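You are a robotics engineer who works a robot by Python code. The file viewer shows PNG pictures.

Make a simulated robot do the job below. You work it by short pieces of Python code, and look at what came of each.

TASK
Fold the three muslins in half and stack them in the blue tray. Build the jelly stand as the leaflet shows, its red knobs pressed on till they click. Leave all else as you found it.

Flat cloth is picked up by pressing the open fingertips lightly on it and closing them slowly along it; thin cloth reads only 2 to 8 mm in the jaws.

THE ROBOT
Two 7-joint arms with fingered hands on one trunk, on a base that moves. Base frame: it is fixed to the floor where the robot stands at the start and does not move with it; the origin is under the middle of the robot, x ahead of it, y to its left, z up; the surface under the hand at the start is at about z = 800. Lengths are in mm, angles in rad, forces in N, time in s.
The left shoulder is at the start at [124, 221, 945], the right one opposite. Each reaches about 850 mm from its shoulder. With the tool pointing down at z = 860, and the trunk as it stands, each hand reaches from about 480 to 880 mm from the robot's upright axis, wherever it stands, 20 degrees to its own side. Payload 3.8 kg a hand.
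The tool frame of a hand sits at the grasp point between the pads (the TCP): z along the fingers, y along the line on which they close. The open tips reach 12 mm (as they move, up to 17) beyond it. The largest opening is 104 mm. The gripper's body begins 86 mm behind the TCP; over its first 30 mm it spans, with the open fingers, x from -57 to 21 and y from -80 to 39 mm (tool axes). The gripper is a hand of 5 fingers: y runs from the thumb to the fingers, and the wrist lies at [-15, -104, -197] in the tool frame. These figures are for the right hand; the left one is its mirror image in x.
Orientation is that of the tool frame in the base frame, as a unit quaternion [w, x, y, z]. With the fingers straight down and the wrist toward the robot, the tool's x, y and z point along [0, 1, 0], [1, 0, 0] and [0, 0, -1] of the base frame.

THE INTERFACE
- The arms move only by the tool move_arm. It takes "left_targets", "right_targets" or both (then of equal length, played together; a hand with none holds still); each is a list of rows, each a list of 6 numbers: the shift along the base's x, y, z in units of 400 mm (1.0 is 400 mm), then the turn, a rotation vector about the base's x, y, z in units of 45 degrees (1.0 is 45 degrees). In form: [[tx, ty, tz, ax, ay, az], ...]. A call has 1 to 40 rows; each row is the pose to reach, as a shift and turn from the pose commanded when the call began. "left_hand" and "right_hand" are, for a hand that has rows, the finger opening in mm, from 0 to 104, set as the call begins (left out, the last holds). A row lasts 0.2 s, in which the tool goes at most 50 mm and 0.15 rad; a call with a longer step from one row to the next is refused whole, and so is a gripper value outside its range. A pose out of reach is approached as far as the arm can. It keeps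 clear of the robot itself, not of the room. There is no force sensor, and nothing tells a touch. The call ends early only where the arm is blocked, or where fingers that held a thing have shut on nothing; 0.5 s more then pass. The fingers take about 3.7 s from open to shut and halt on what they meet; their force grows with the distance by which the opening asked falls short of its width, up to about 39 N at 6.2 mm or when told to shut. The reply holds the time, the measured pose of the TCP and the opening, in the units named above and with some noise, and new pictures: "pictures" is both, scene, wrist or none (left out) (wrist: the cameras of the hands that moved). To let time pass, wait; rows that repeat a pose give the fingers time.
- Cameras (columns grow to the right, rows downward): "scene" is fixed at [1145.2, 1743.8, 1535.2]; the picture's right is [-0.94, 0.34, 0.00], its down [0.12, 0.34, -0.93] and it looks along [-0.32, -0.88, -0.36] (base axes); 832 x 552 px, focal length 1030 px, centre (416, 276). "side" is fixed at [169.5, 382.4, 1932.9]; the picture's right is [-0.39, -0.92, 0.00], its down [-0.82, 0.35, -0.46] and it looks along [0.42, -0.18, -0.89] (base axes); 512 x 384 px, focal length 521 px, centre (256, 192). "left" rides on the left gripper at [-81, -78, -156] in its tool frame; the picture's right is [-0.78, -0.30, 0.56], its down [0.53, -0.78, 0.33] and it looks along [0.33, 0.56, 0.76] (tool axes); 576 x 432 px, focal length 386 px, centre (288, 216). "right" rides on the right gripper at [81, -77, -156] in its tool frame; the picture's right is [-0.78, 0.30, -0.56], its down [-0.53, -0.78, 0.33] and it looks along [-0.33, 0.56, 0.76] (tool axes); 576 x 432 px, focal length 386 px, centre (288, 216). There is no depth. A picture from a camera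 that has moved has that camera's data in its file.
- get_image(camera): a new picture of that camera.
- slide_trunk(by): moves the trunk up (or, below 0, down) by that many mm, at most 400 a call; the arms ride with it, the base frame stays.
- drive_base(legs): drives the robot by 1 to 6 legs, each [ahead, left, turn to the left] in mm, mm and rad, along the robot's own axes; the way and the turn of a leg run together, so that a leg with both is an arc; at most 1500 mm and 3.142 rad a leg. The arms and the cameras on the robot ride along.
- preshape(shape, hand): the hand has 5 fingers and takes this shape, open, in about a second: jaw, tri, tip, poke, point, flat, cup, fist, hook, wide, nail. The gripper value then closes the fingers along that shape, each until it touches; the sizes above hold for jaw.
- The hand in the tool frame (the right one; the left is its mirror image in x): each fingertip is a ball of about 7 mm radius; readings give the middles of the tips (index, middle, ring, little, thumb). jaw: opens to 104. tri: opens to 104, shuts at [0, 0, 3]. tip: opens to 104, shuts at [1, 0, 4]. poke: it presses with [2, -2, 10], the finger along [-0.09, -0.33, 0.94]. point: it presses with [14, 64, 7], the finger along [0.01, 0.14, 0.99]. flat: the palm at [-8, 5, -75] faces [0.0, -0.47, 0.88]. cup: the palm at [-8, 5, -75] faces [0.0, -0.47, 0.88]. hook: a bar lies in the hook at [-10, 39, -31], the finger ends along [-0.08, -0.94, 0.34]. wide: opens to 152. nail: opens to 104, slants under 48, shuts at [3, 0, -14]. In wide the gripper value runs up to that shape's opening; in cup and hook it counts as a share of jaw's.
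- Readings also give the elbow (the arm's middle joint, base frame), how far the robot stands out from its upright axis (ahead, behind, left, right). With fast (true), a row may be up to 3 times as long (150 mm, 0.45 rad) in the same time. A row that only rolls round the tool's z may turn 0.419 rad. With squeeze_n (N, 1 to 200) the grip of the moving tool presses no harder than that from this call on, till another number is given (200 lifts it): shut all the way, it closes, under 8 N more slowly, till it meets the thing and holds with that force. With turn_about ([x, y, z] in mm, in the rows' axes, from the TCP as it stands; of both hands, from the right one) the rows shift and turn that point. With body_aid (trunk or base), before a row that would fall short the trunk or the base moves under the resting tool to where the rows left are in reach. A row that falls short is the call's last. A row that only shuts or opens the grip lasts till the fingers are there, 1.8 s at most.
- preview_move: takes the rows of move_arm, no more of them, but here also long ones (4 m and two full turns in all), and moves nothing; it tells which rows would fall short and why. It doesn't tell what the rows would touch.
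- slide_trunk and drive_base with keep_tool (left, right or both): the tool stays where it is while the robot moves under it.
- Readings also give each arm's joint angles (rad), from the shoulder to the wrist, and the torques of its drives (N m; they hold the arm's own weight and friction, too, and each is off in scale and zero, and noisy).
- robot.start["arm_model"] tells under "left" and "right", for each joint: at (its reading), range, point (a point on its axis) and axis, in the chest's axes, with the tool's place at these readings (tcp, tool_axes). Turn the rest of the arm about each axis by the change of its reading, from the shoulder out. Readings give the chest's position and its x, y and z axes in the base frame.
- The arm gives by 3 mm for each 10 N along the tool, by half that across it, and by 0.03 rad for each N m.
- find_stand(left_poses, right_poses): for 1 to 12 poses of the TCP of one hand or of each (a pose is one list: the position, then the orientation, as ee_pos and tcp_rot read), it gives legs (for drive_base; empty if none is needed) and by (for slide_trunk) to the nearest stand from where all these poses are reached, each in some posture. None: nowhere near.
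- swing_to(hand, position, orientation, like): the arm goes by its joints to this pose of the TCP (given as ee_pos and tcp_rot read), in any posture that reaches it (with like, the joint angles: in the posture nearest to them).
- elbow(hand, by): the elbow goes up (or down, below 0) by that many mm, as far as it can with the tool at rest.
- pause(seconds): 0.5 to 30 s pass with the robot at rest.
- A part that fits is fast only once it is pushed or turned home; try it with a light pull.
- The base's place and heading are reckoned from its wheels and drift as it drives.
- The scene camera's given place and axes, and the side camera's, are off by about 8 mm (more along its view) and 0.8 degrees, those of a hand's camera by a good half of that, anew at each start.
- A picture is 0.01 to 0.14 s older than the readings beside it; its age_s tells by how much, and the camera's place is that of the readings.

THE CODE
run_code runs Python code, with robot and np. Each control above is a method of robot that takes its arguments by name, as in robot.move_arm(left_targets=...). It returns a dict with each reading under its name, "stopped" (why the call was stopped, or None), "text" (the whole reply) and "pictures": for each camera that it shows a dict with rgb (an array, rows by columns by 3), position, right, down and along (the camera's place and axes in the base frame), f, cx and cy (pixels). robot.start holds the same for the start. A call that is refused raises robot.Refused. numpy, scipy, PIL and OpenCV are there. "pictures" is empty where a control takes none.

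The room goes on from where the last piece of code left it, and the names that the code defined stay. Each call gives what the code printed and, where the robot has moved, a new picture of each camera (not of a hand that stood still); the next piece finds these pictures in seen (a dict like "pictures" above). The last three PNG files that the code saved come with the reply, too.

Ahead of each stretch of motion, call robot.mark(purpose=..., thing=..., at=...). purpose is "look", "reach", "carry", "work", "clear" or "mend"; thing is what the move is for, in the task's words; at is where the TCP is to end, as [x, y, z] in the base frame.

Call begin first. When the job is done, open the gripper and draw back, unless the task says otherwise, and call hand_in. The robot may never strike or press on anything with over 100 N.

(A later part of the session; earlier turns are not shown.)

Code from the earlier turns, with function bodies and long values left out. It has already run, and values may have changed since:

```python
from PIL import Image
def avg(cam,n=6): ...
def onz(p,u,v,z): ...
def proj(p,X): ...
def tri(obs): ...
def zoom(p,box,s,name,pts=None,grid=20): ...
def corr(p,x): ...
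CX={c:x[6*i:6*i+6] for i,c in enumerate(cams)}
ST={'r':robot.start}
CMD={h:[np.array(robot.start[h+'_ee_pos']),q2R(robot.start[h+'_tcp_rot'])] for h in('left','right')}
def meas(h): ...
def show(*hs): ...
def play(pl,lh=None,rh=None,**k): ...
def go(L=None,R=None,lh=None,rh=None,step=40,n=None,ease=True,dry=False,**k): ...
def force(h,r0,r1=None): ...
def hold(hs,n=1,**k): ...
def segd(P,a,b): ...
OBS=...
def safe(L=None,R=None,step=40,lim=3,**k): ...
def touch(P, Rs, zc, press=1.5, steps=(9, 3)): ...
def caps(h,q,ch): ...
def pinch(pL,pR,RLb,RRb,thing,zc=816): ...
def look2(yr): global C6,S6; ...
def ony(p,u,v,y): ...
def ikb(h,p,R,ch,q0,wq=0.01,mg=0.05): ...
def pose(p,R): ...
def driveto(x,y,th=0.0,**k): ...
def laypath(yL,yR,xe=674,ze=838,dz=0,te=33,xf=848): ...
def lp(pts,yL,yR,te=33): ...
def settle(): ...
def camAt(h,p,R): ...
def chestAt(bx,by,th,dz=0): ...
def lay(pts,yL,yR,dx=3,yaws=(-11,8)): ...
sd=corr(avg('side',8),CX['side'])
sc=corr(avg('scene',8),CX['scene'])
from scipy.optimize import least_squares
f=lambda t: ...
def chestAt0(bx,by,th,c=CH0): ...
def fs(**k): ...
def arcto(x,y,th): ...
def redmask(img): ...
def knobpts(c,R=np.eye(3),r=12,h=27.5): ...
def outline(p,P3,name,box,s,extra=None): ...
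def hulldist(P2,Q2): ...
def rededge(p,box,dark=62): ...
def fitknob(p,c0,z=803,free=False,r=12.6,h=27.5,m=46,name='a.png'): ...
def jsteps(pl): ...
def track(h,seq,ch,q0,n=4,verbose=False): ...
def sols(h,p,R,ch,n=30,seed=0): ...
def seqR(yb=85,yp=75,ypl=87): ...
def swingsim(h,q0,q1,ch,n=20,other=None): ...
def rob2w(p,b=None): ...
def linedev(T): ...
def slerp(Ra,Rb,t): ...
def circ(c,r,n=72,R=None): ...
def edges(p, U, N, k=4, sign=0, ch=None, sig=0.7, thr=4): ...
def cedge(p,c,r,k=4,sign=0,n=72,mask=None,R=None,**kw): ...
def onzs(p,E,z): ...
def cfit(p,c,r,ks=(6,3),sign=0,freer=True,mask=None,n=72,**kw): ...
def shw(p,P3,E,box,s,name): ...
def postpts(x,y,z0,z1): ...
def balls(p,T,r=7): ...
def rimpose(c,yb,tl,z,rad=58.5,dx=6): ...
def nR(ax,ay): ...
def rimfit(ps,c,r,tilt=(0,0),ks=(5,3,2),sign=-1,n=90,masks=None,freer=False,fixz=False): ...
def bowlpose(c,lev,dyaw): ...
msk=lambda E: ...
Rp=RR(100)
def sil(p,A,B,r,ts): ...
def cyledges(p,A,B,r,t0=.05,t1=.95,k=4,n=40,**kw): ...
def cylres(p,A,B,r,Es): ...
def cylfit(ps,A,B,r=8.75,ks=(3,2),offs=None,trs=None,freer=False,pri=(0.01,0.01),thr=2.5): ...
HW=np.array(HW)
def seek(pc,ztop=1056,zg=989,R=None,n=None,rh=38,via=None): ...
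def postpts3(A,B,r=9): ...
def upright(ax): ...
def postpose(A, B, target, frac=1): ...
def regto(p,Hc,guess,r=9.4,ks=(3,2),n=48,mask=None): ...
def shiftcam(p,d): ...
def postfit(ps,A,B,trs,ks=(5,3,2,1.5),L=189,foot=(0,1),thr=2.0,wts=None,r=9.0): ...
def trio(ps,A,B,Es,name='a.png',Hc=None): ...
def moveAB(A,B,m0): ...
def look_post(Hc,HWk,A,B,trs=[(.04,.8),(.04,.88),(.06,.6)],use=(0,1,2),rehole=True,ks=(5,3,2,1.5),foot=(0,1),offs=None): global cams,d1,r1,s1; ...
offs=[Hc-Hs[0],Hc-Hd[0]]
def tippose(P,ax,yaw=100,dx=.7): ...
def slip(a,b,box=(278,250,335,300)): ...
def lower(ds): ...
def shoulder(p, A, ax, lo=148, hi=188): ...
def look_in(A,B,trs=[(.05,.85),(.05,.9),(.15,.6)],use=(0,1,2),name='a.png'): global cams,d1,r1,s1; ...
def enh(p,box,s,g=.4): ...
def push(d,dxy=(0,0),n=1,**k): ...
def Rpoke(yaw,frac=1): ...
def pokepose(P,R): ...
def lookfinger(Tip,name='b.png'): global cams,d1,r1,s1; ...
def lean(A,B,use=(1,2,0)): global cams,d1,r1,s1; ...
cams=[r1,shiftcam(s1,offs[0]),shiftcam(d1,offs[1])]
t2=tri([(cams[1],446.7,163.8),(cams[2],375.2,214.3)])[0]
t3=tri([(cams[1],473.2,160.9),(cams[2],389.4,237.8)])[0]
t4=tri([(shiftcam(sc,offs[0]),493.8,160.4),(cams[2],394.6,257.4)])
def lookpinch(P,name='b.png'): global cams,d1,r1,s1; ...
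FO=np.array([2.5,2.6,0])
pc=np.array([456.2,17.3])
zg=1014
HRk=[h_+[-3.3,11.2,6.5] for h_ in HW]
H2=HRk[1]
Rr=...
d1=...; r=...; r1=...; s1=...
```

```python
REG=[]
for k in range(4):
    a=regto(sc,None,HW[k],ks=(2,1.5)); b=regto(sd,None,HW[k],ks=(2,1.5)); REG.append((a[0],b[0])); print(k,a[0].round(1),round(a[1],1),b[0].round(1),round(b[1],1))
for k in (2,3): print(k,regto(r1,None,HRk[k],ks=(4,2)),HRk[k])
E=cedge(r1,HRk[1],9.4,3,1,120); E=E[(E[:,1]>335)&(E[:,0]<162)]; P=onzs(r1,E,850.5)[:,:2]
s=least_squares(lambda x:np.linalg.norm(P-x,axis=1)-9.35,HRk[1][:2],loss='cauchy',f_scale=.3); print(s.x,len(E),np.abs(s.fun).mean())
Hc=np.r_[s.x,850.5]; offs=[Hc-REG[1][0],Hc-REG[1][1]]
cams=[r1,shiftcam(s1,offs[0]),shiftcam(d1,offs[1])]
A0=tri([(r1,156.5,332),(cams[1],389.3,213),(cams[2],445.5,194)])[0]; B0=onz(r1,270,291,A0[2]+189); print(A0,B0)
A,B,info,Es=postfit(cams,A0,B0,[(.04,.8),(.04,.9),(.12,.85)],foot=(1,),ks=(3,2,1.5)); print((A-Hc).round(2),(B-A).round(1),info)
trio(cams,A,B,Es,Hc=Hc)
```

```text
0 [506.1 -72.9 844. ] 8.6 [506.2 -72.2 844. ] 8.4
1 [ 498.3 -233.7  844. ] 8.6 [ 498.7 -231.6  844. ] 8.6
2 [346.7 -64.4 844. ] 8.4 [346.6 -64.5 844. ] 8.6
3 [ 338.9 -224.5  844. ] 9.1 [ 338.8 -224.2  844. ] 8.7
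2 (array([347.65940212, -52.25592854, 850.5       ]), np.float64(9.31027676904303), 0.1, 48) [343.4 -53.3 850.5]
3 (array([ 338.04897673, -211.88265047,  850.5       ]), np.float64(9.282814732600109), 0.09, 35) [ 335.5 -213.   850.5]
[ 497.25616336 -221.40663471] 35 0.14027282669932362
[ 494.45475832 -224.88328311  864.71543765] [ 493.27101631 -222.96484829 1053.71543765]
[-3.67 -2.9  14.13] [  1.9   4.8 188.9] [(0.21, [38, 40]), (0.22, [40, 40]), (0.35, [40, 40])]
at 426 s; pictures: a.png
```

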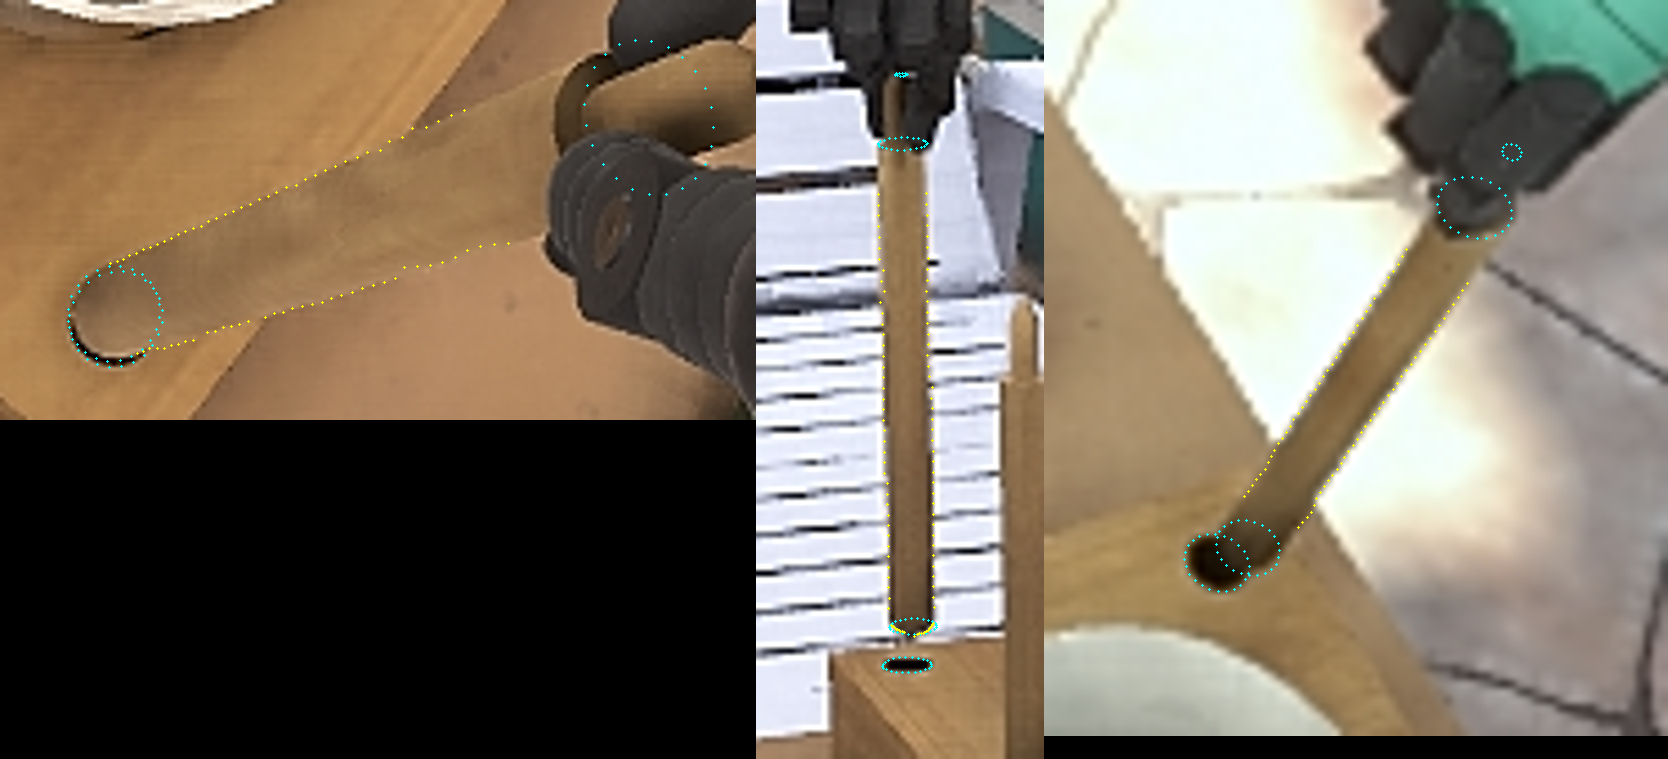

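```python
def step_to(A,B,target,frac):
    m0=meas('right'); tg=postpose(A,B,target,frac); r=go(R=[tg],n=3); return moveAB(A,B,m0)
def chk(A,B,use=(0,1,2),trs=[(.04,.8),(.04,.9),(.12,.85)]):
    global r1,s1,d1,cams
    r1=corr(avg('right',4),CX['right']); s1=corr(avg('scene',4),CX['scene']); d1=corr(avg('side',4),CX['side']); cams=[r1,shiftcam(s1,offs[0]),shiftcam(d1,offs[1])]
    ps=[cams[i] for i in use]; xx,res,Es=cylfit(ps,A,B,r=9.05,ks=(3,2,1.5),trs=[trs[i] for i in use])
    A=np.r_[xx[:2],A[2]];B=np.r_[xx[2:4],B[2]]; print('foot-hole',(A-Hc).round(2),'top-hole',(B-Hc).round(1),res); trio(ps,A,B,[np.vstack(E) for E in Es],Hc=Hc); return A,B
A,B=step_to(A,B,Hc+[0,0,3.5],.5); print(ST['r']['stopped'],ST['r']['right_finger_gap']); A,B=chk(A,B)
```

```text
None 8.4
foot-hole [ 0.51 -1.14  3.53] top-hole [  0.8   1.7 192.5] 0.26
at 427 s; pictures: scene, right, side, a.png
```

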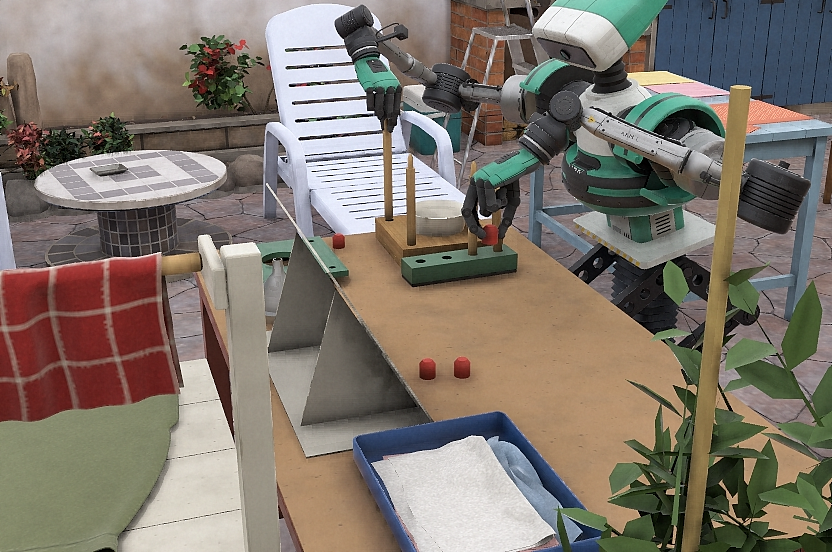

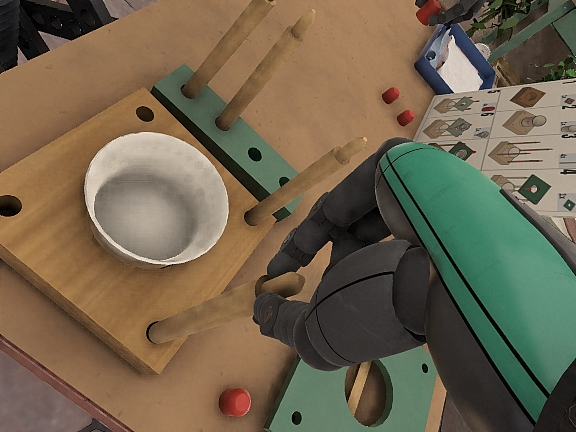

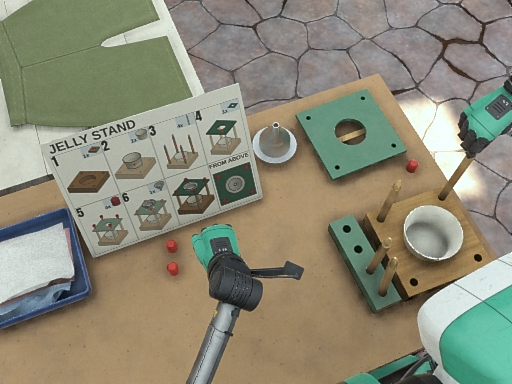

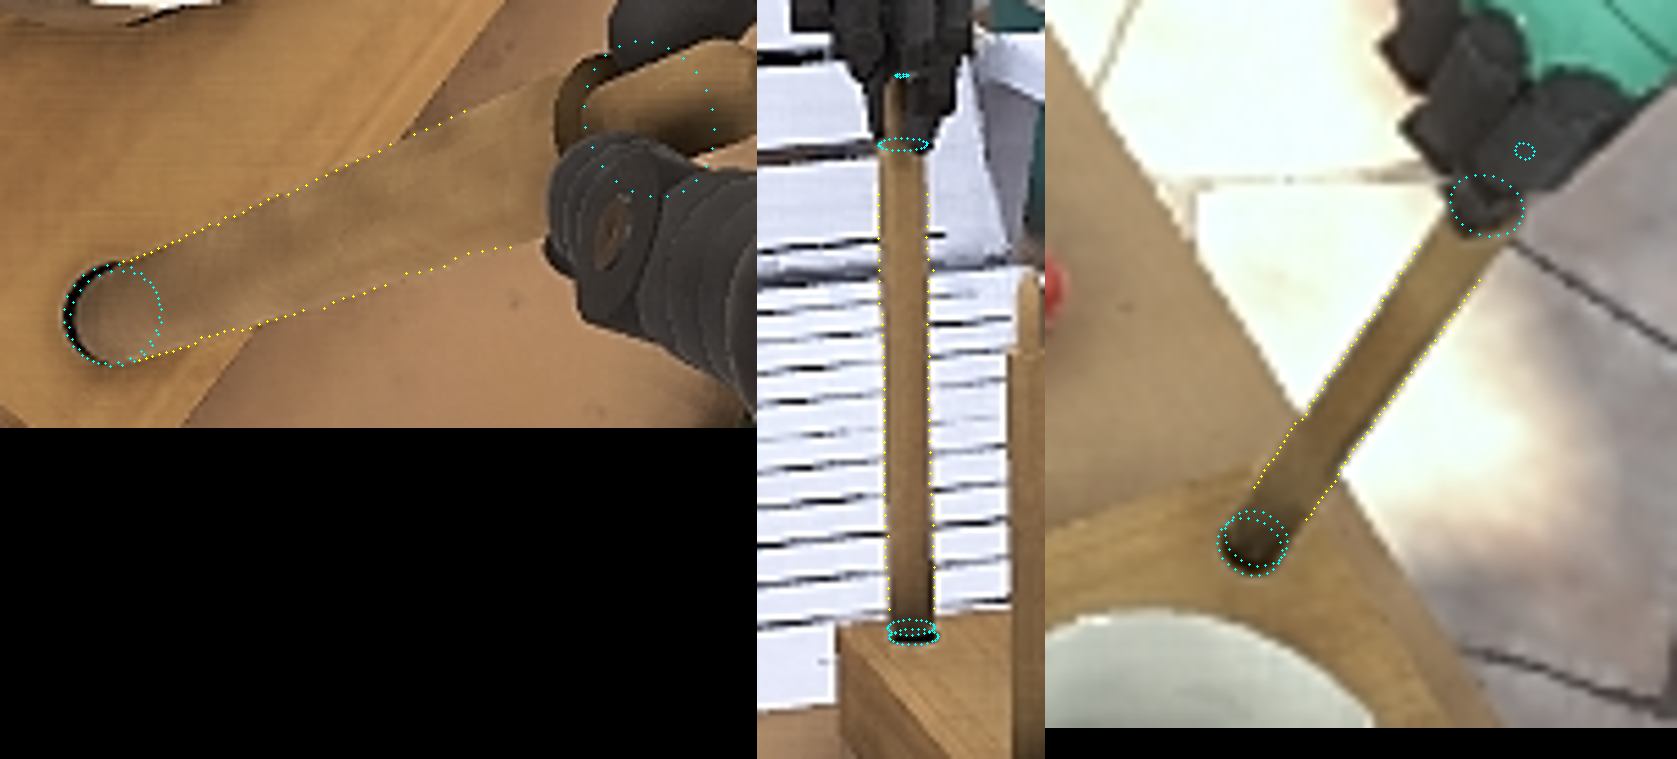

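```python
r0=ST['r']; p0,Rc=CMD['right']; z_h=p0[2]
robot.mark(purpose='work',thing='second post of the jelly stand',at=list(p0-[0,0,36]))
r=play({'right':[(p0+[-.4,.9,-d],Rc) for d in (1.5,4,7,10)]}); print(r['stopped'],meas('right')[0]-CMD['right'][0],r['right_finger_gap'],force('right',r0))
A=Hc.copy(); A,B=chk(A,A+[0,0,186])
```

```text
None [0.05977819 0.41445933 2.13395987] 7.8 [-0.1  0.3  5. ]
foot-hole [-0.14  0.25  0.  ] top-hole [  0.6   3.9 186. ] 0.22
at 429 s; pictures: scene, right, side, a.png
```

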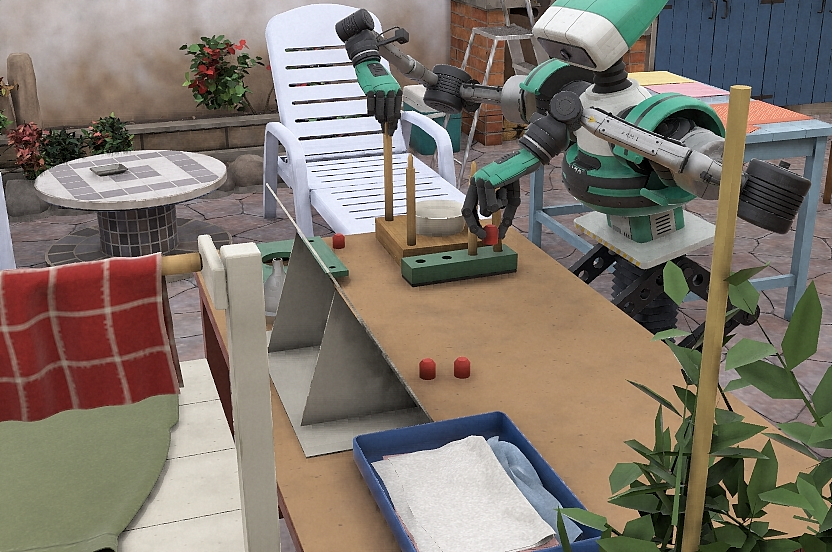

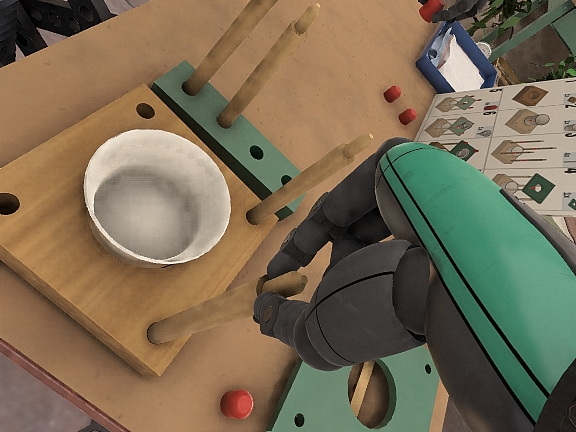

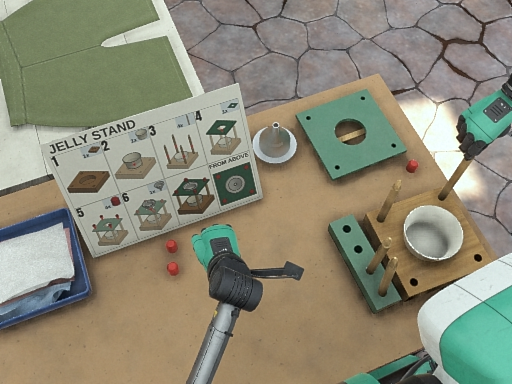

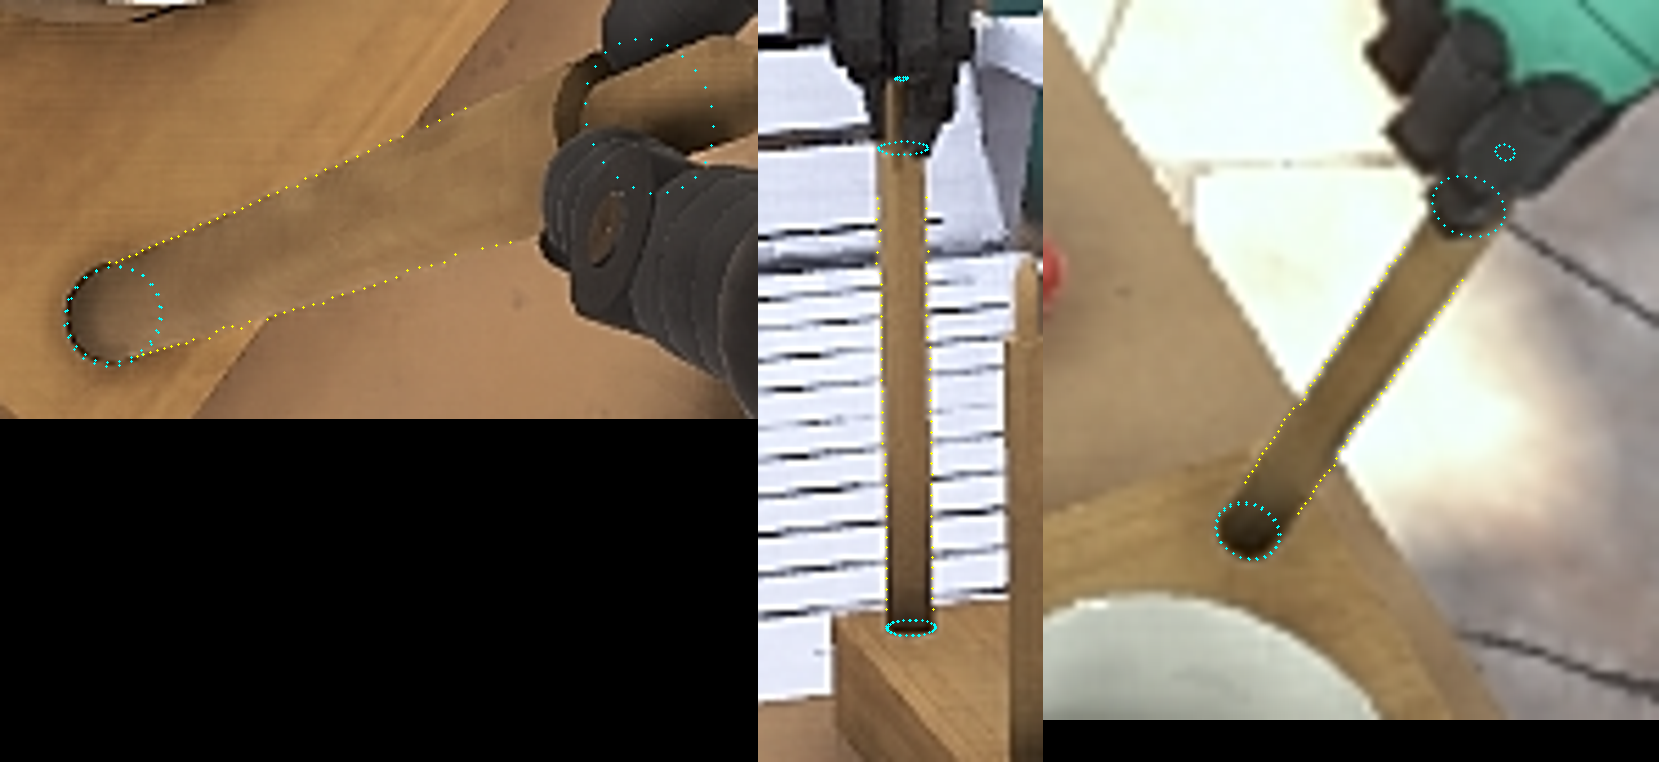

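```python
dv=push(9,(0.2,-3.4),4,squeeze_n=10,rh=0)
if not ST['r']['stopped'] and ST['r']['right_finger_gap']>4:
    A,B=chk(A,A+[0,0,183]); lookpinch(np.r_[meas('right')[0]+[0,0,15.5]])
```

```text
None z 1039.8 dev [-1.3  0.7  5.1] gap 8.4 F [-0.1  0.7 10.7] slip (1, 0, 0.97) [0.8, 8.2, 3.7] [0.1, -11.7, 2.0]
foot-hole [-0.15 -0.29  0.  ] top-hole [ -0.2  -0.  183. ] 0.24
at 430 s; pictures: scene, right, side, a.png, b.png
```

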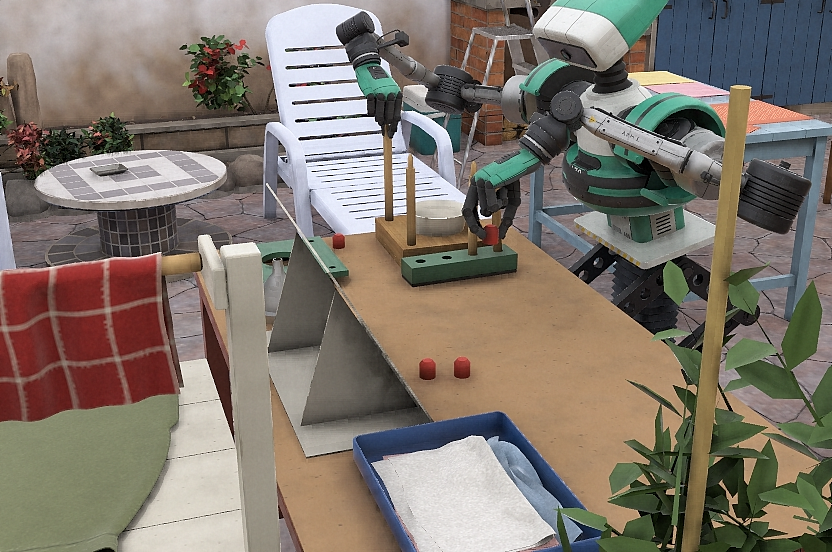

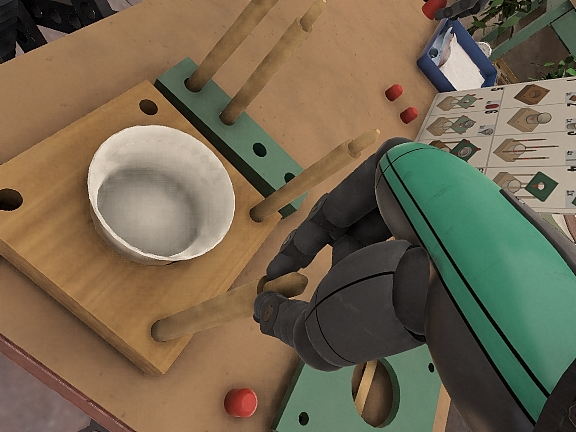

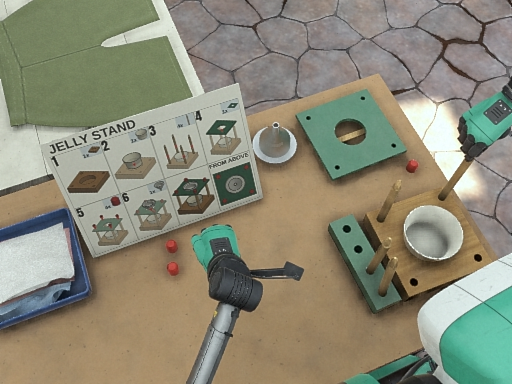

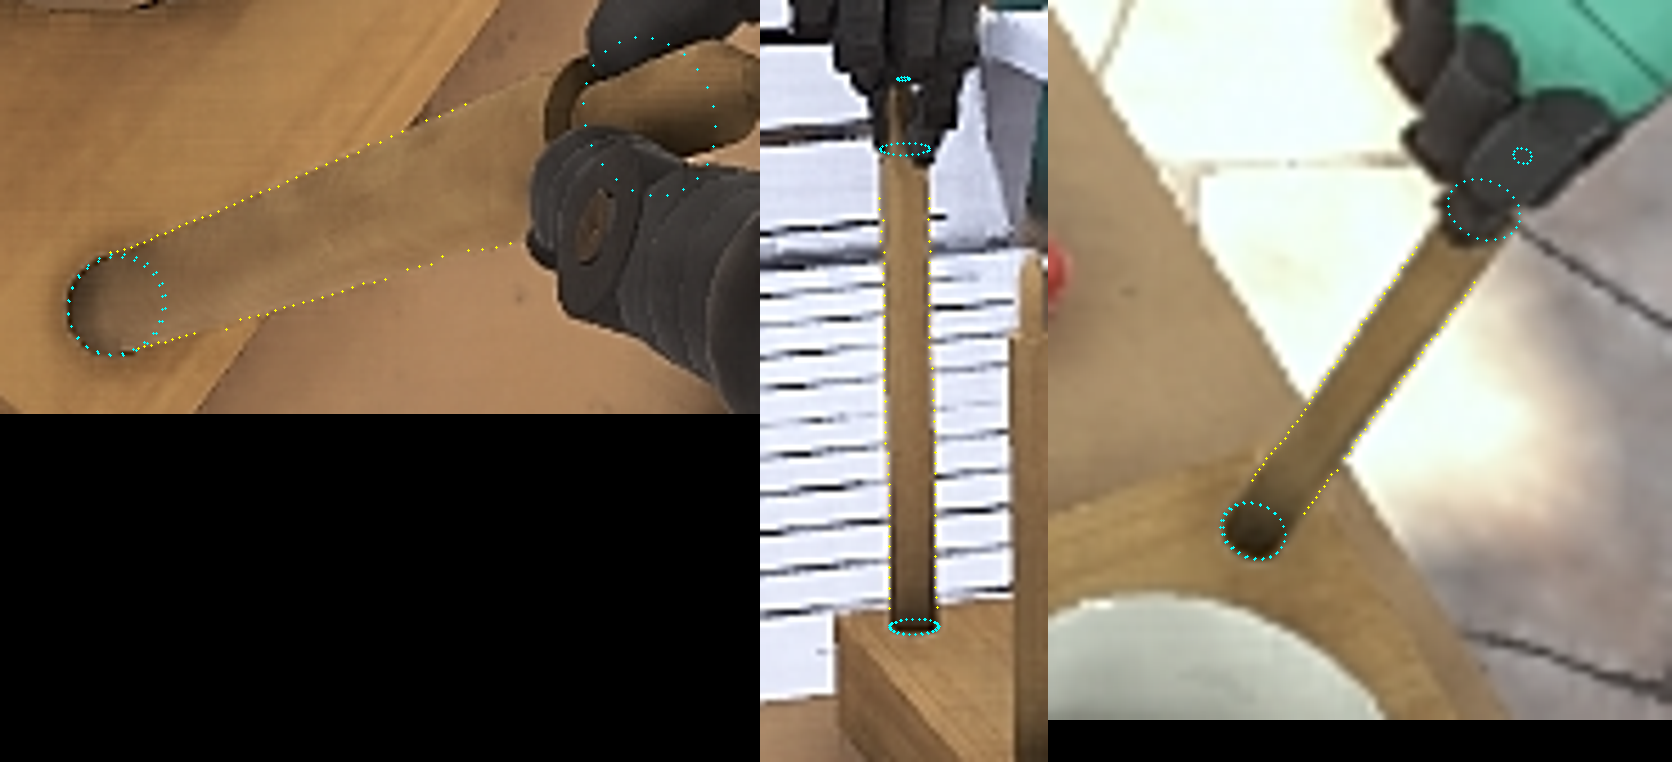

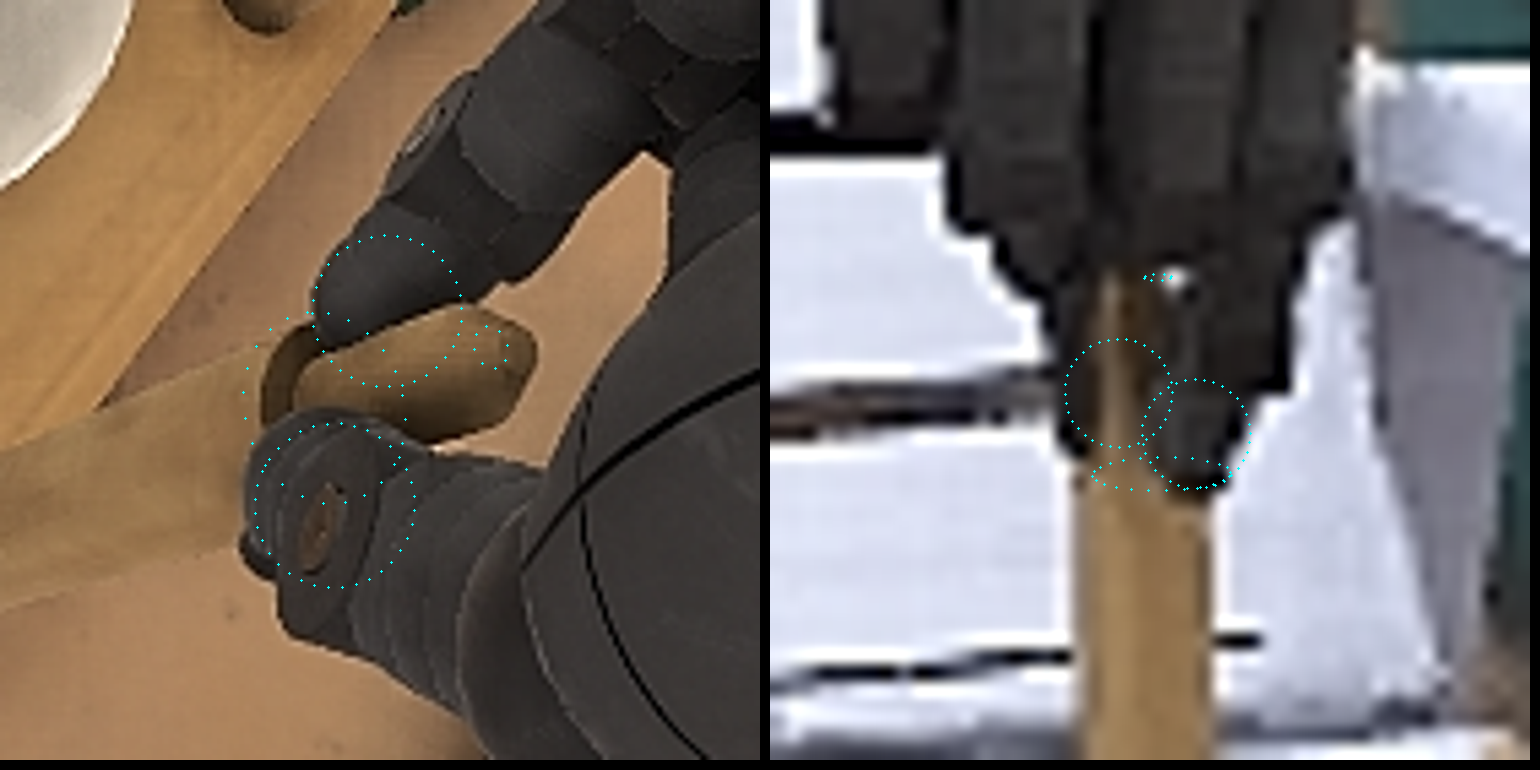

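```python
dv=push(22,(0,0),6)
if not ST['r']['stopped'] and dv[2]<9: dv=push(7,(0.4,0),3)
lookpinch(np.r_[meas('right')[0]+[0,0,17.5]])
```

```text
None z 1018.3 dev [-0.8  0.6  5.6] gap 8.4 F [-0.4  0.9 10.8] slip (0, 0, 1.0) [0.6, 8.0, 3.4] [0.1, -11.4, 2.2]
None z 1015.1 dev [-1.3  1.   9.4] gap 8.6 F [ 0.3  1.8 18.2] slip (0, 0, 1.0) [0.6, 8.0, 3.4] [-0.7, -12.4, 1.7]
at 432 s; pictures: scene, right, side, b.png
```

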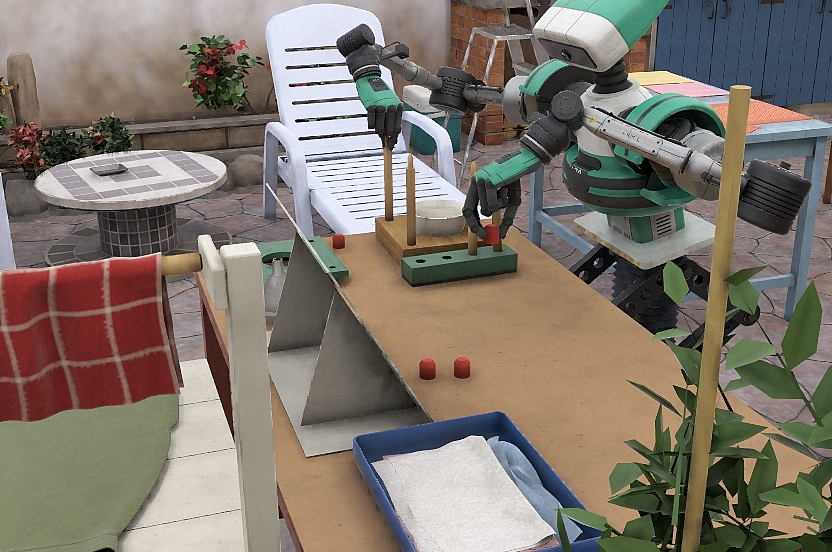

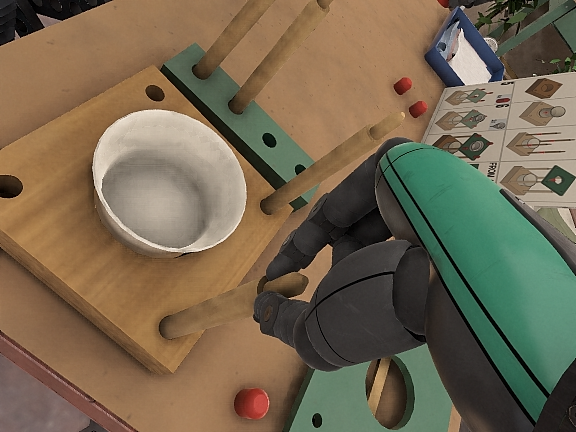

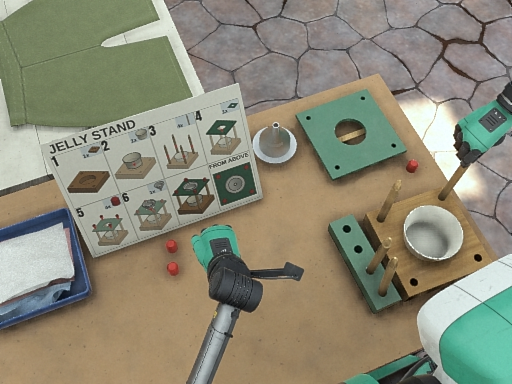

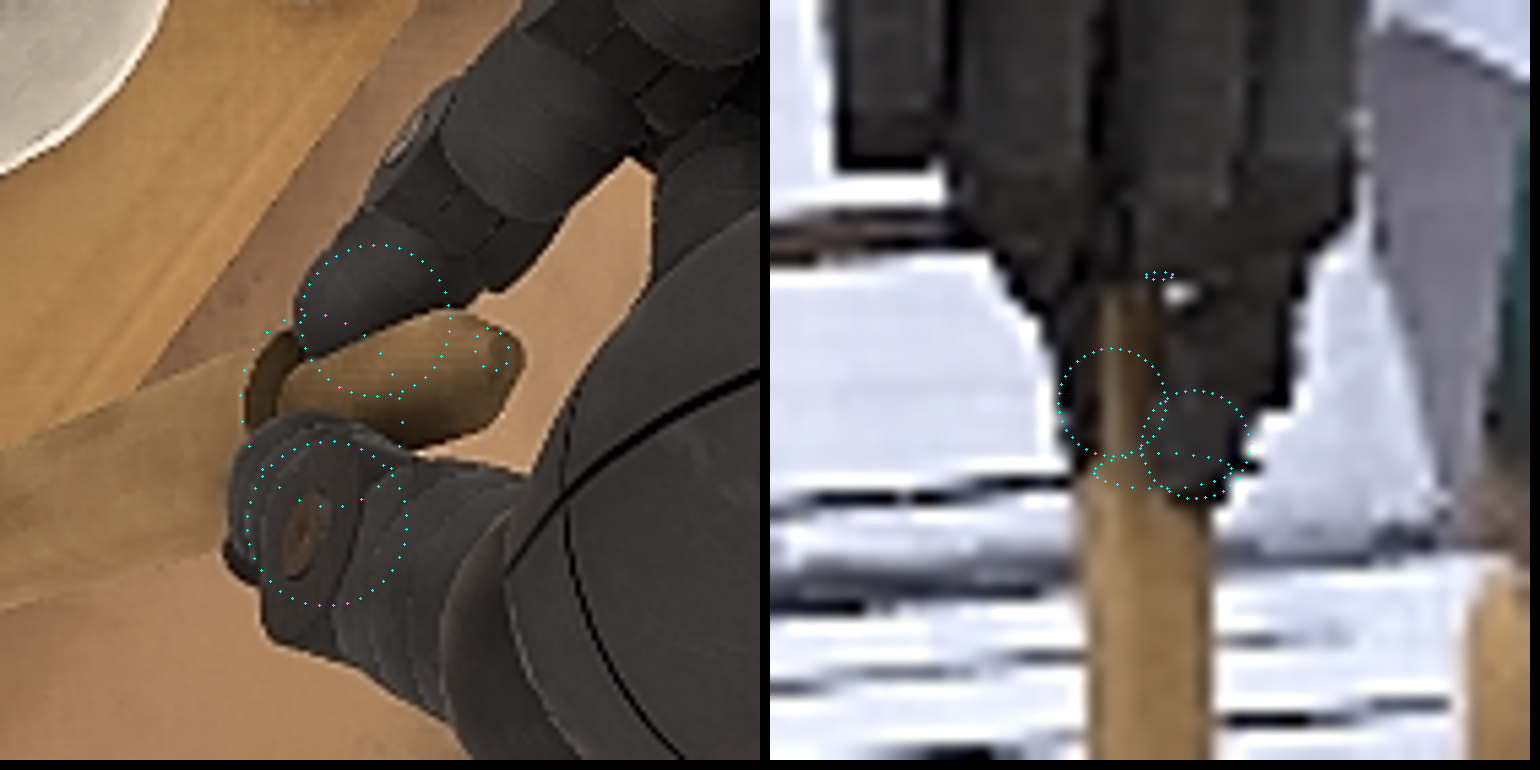

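```python
dv=push(3,(0.3,-0.3),1)
robot.mark(purpose='clear',thing='second post of the jelly stand',at=list(CMD['right'][0]+[0,0,55]))
pm=meas('right')[0]; p0,Rc=CMD['right']
r=play({'right':[(pm+[0,0,-4],Rc),(pm+[0,0,1],Rc),(pm+[0,0,2],Rc)]},rh=24); print(r['stopped'],r['right_finger_gap'])
pc=np.array([402.7,16.8]); zg=1014
Rr=[(pm+[0,0,28],Rc),(pm+[-8,20,50],Rp),(np.r_[pc+[12,-35],1064],Rp),(np.r_[pc,1044],Rp),(np.r_[pc,zg],Rp)]
OBS['posts']=(np.vstack([postpts(360,25,845,1027),postpts(503,-60,850,1031)]),9)
robot.mark(purpose='reach',thing='third post of the jelly stand',at=list(Rr[-1][0]))
if r['right_finger_gap']>16 and safe(R=Rr,step=32):
    r=go(R=Rr,step=32); print(r['stopped'],r['right_fingertips']); show('right')
    offs=[HRk[0]-REG[0][0],HRk[0]-REG[0][1]]
    lookpinch(np.r_[pc,1029.7]); zoom(s1,(375,125,425,185),12,'a.png',grid=10)
```

```text
None z 1014.9 dev [-1.8  1.6 12.2] gap 8.8 F [ 0.   1.8 24.5] slip (0, 0, 1.0) [1.4, 6.7, 3.0] [0.8, -11.8, 3.5]
None 22.5
clear {('right', 'posts'): (70, 'palm_i', 11)} ikerr {'right': np.float64(0.0)} {'right': array([ 1.78,  0.73, -1.11,  2.08,  2.  , -1.35, -0.33])}
None [[0.0, 18.5, 4.4], [-7.6, -4.1, -48.3], [-24.5, -6.6, -54.5], [-36.1, -8.3, -61.7], [0.4, -19.8, 3.3]]
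right [ 402.6   17.2 1014.5] ypr [ 1.002e+02 -0.000e+00 -1.000e-01] gap 24.8 dev [-0.1  0.4  0.5] q [1.738, 0.717, -1.066, 2.082, 1.976, -1.382, -0.323] tq [11.3, 1.15, 6.96, -0.71, 0.31, 0.64, -0.23] elbow [356.0, -370.9, 1071.8]
base [39.7, 20.1, 0.001] chest [78.0, 21.9, 1081.7] t 436.9
at 437 s; pictures: scene, right, side, b.png, a.png
```

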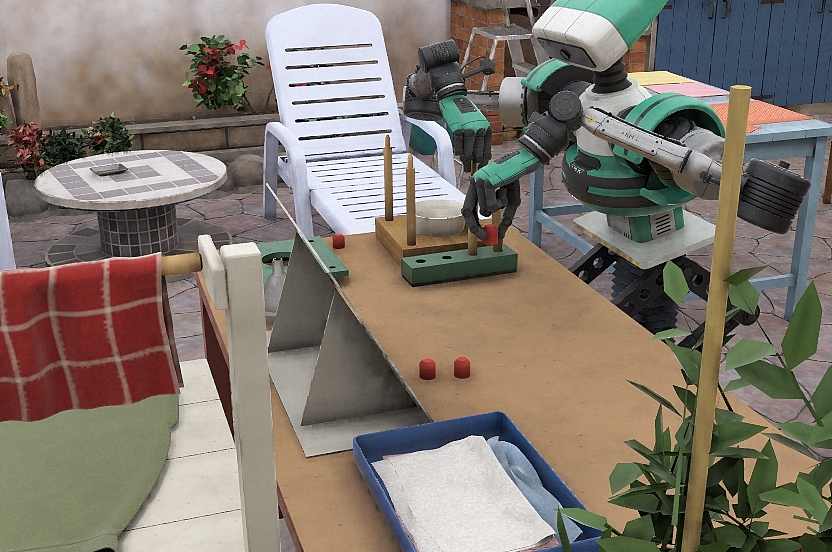

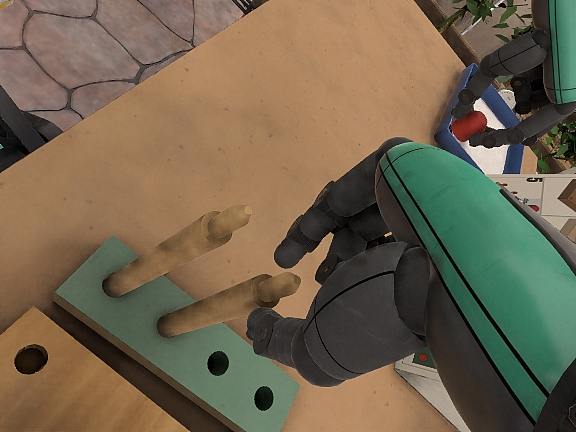

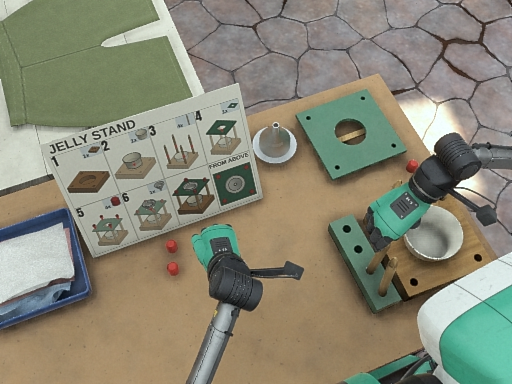

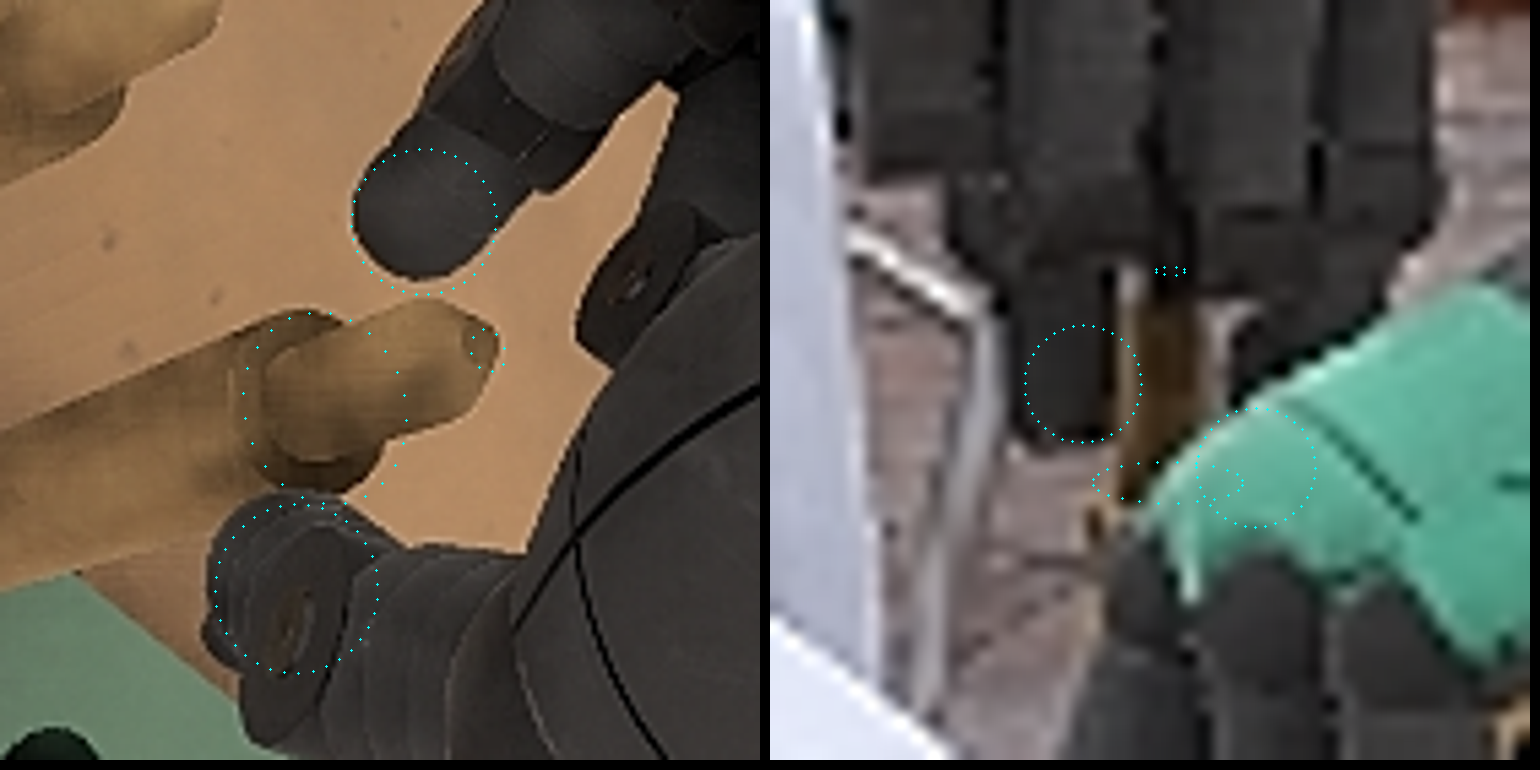

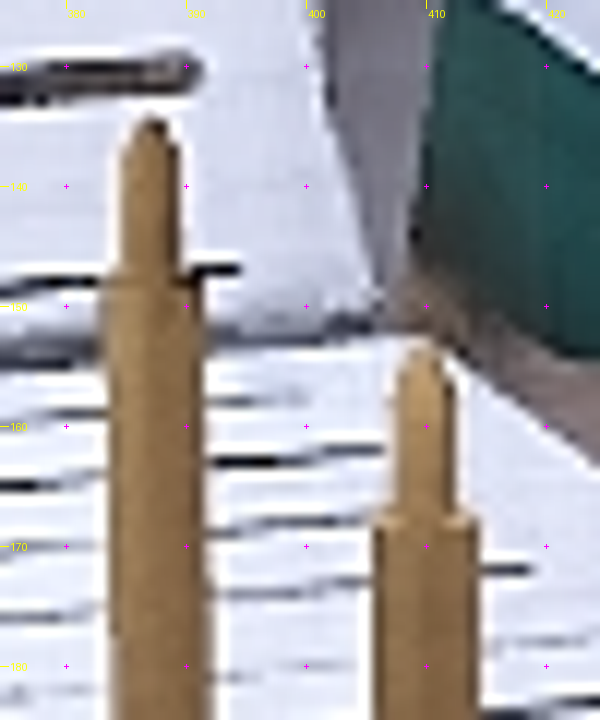

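```python
print('p2 tip',ony(shiftcam(s1,HRk[1]-REG[1][0]),387.2,134.7,-220).round(1))
pc=pc+[-0.8,-0.2]; zg=1013.6
r=play({'right':[(np.r_[pc,zg],Rp)]*2},rh=0,squeeze_n=8)
if r['right_finger_gap']>12: r=hold(['right'],1,rh=0)
print(r['stopped'],r['right_finger_gap'],r['right_fingertips'])
lookpinch(np.r_[pc,1029.7]); tp=np.array(r['right_fingertips'])
H4=HRk[3]; e=H4[:2]-[0.5,1.0]
Rr=[(np.r_[pc,1050],Rp),(np.r_[pc+[-1,-4],1095],Rp),(np.array([392,-70,1112.]),Rp),(np.array([356,-178,1108.]),Rp),(np.r_[e+[1,2],1088],Rp),(np.r_[e,1063],Rp)]
robot.mark(purpose='carry',thing='third post of the jelly stand',at=list(Rr[-1][0]))
OBS['posts']=(np.vstack([postpts(495,-220,850,1031),postpts(503,-60,850,1031)]),9)
if 19<tp[0,1]-tp[4,1]<25.5 and safe(R=Rr,step=26):
    r=go(R=Rr,step=24); print(r['stopped'],r['right_finger_gap'],r['right_fingertips']); show('right')
    r1=corr(avg('right',4),CX['right']); s1=corr(avg('scene',5),CX['scene']); d1=corr(avg('side',5),CX['side'])
    zoom(r1,(110,190,370,400),4,'a.png'); zoom(s1,(430,90,500,230),6,'b.png'); zoom(d1,(430,180,512,280),7,'c.png')
```

```text
p2 tip [ 495.3 -220.  1034.1]
None 5.5 [[0.6, 6.6, 3.9], [-7.3, -4.5, -54.0], [-25.8, -7.8, -61.5], [-35.8, -7.4, -67.8], [0.4, -12.9, 2.3]]
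clear {} ikerr {'right': np.float64(0.0)} {'right': array([ 1.61,  1.55, -0.73,  2.21,  2.52, -1.67, -0.81])}
None 4.2 [[1.2, 8.3, 4.7], [-8.2, -3.1, -56.3], [-25.0, -5.2, -63.3], [-35.2, -7.0, -68.9], [1.3, -13.1, 3.2]]
right [ 335.  -214.2 1063.5] ypr [100.    0.1  -0.1] gap 4.2 dev [ 0.  -0.2  0.5] q [1.543, 1.55, -0.661, 2.21, 2.515, -1.665, -0.812] tq [5.34, 2.93, 5.28, -2.04, 0.54, 0.56, -0.26] elbow [148.0, -490.9, 1089.9]
base [39.7, 20.1, 0.001] chest [77.4, 21.6, 1082.5] t 442.2
at 442 s; pictures: scene, right, side, a.png, b.png, c.png
```

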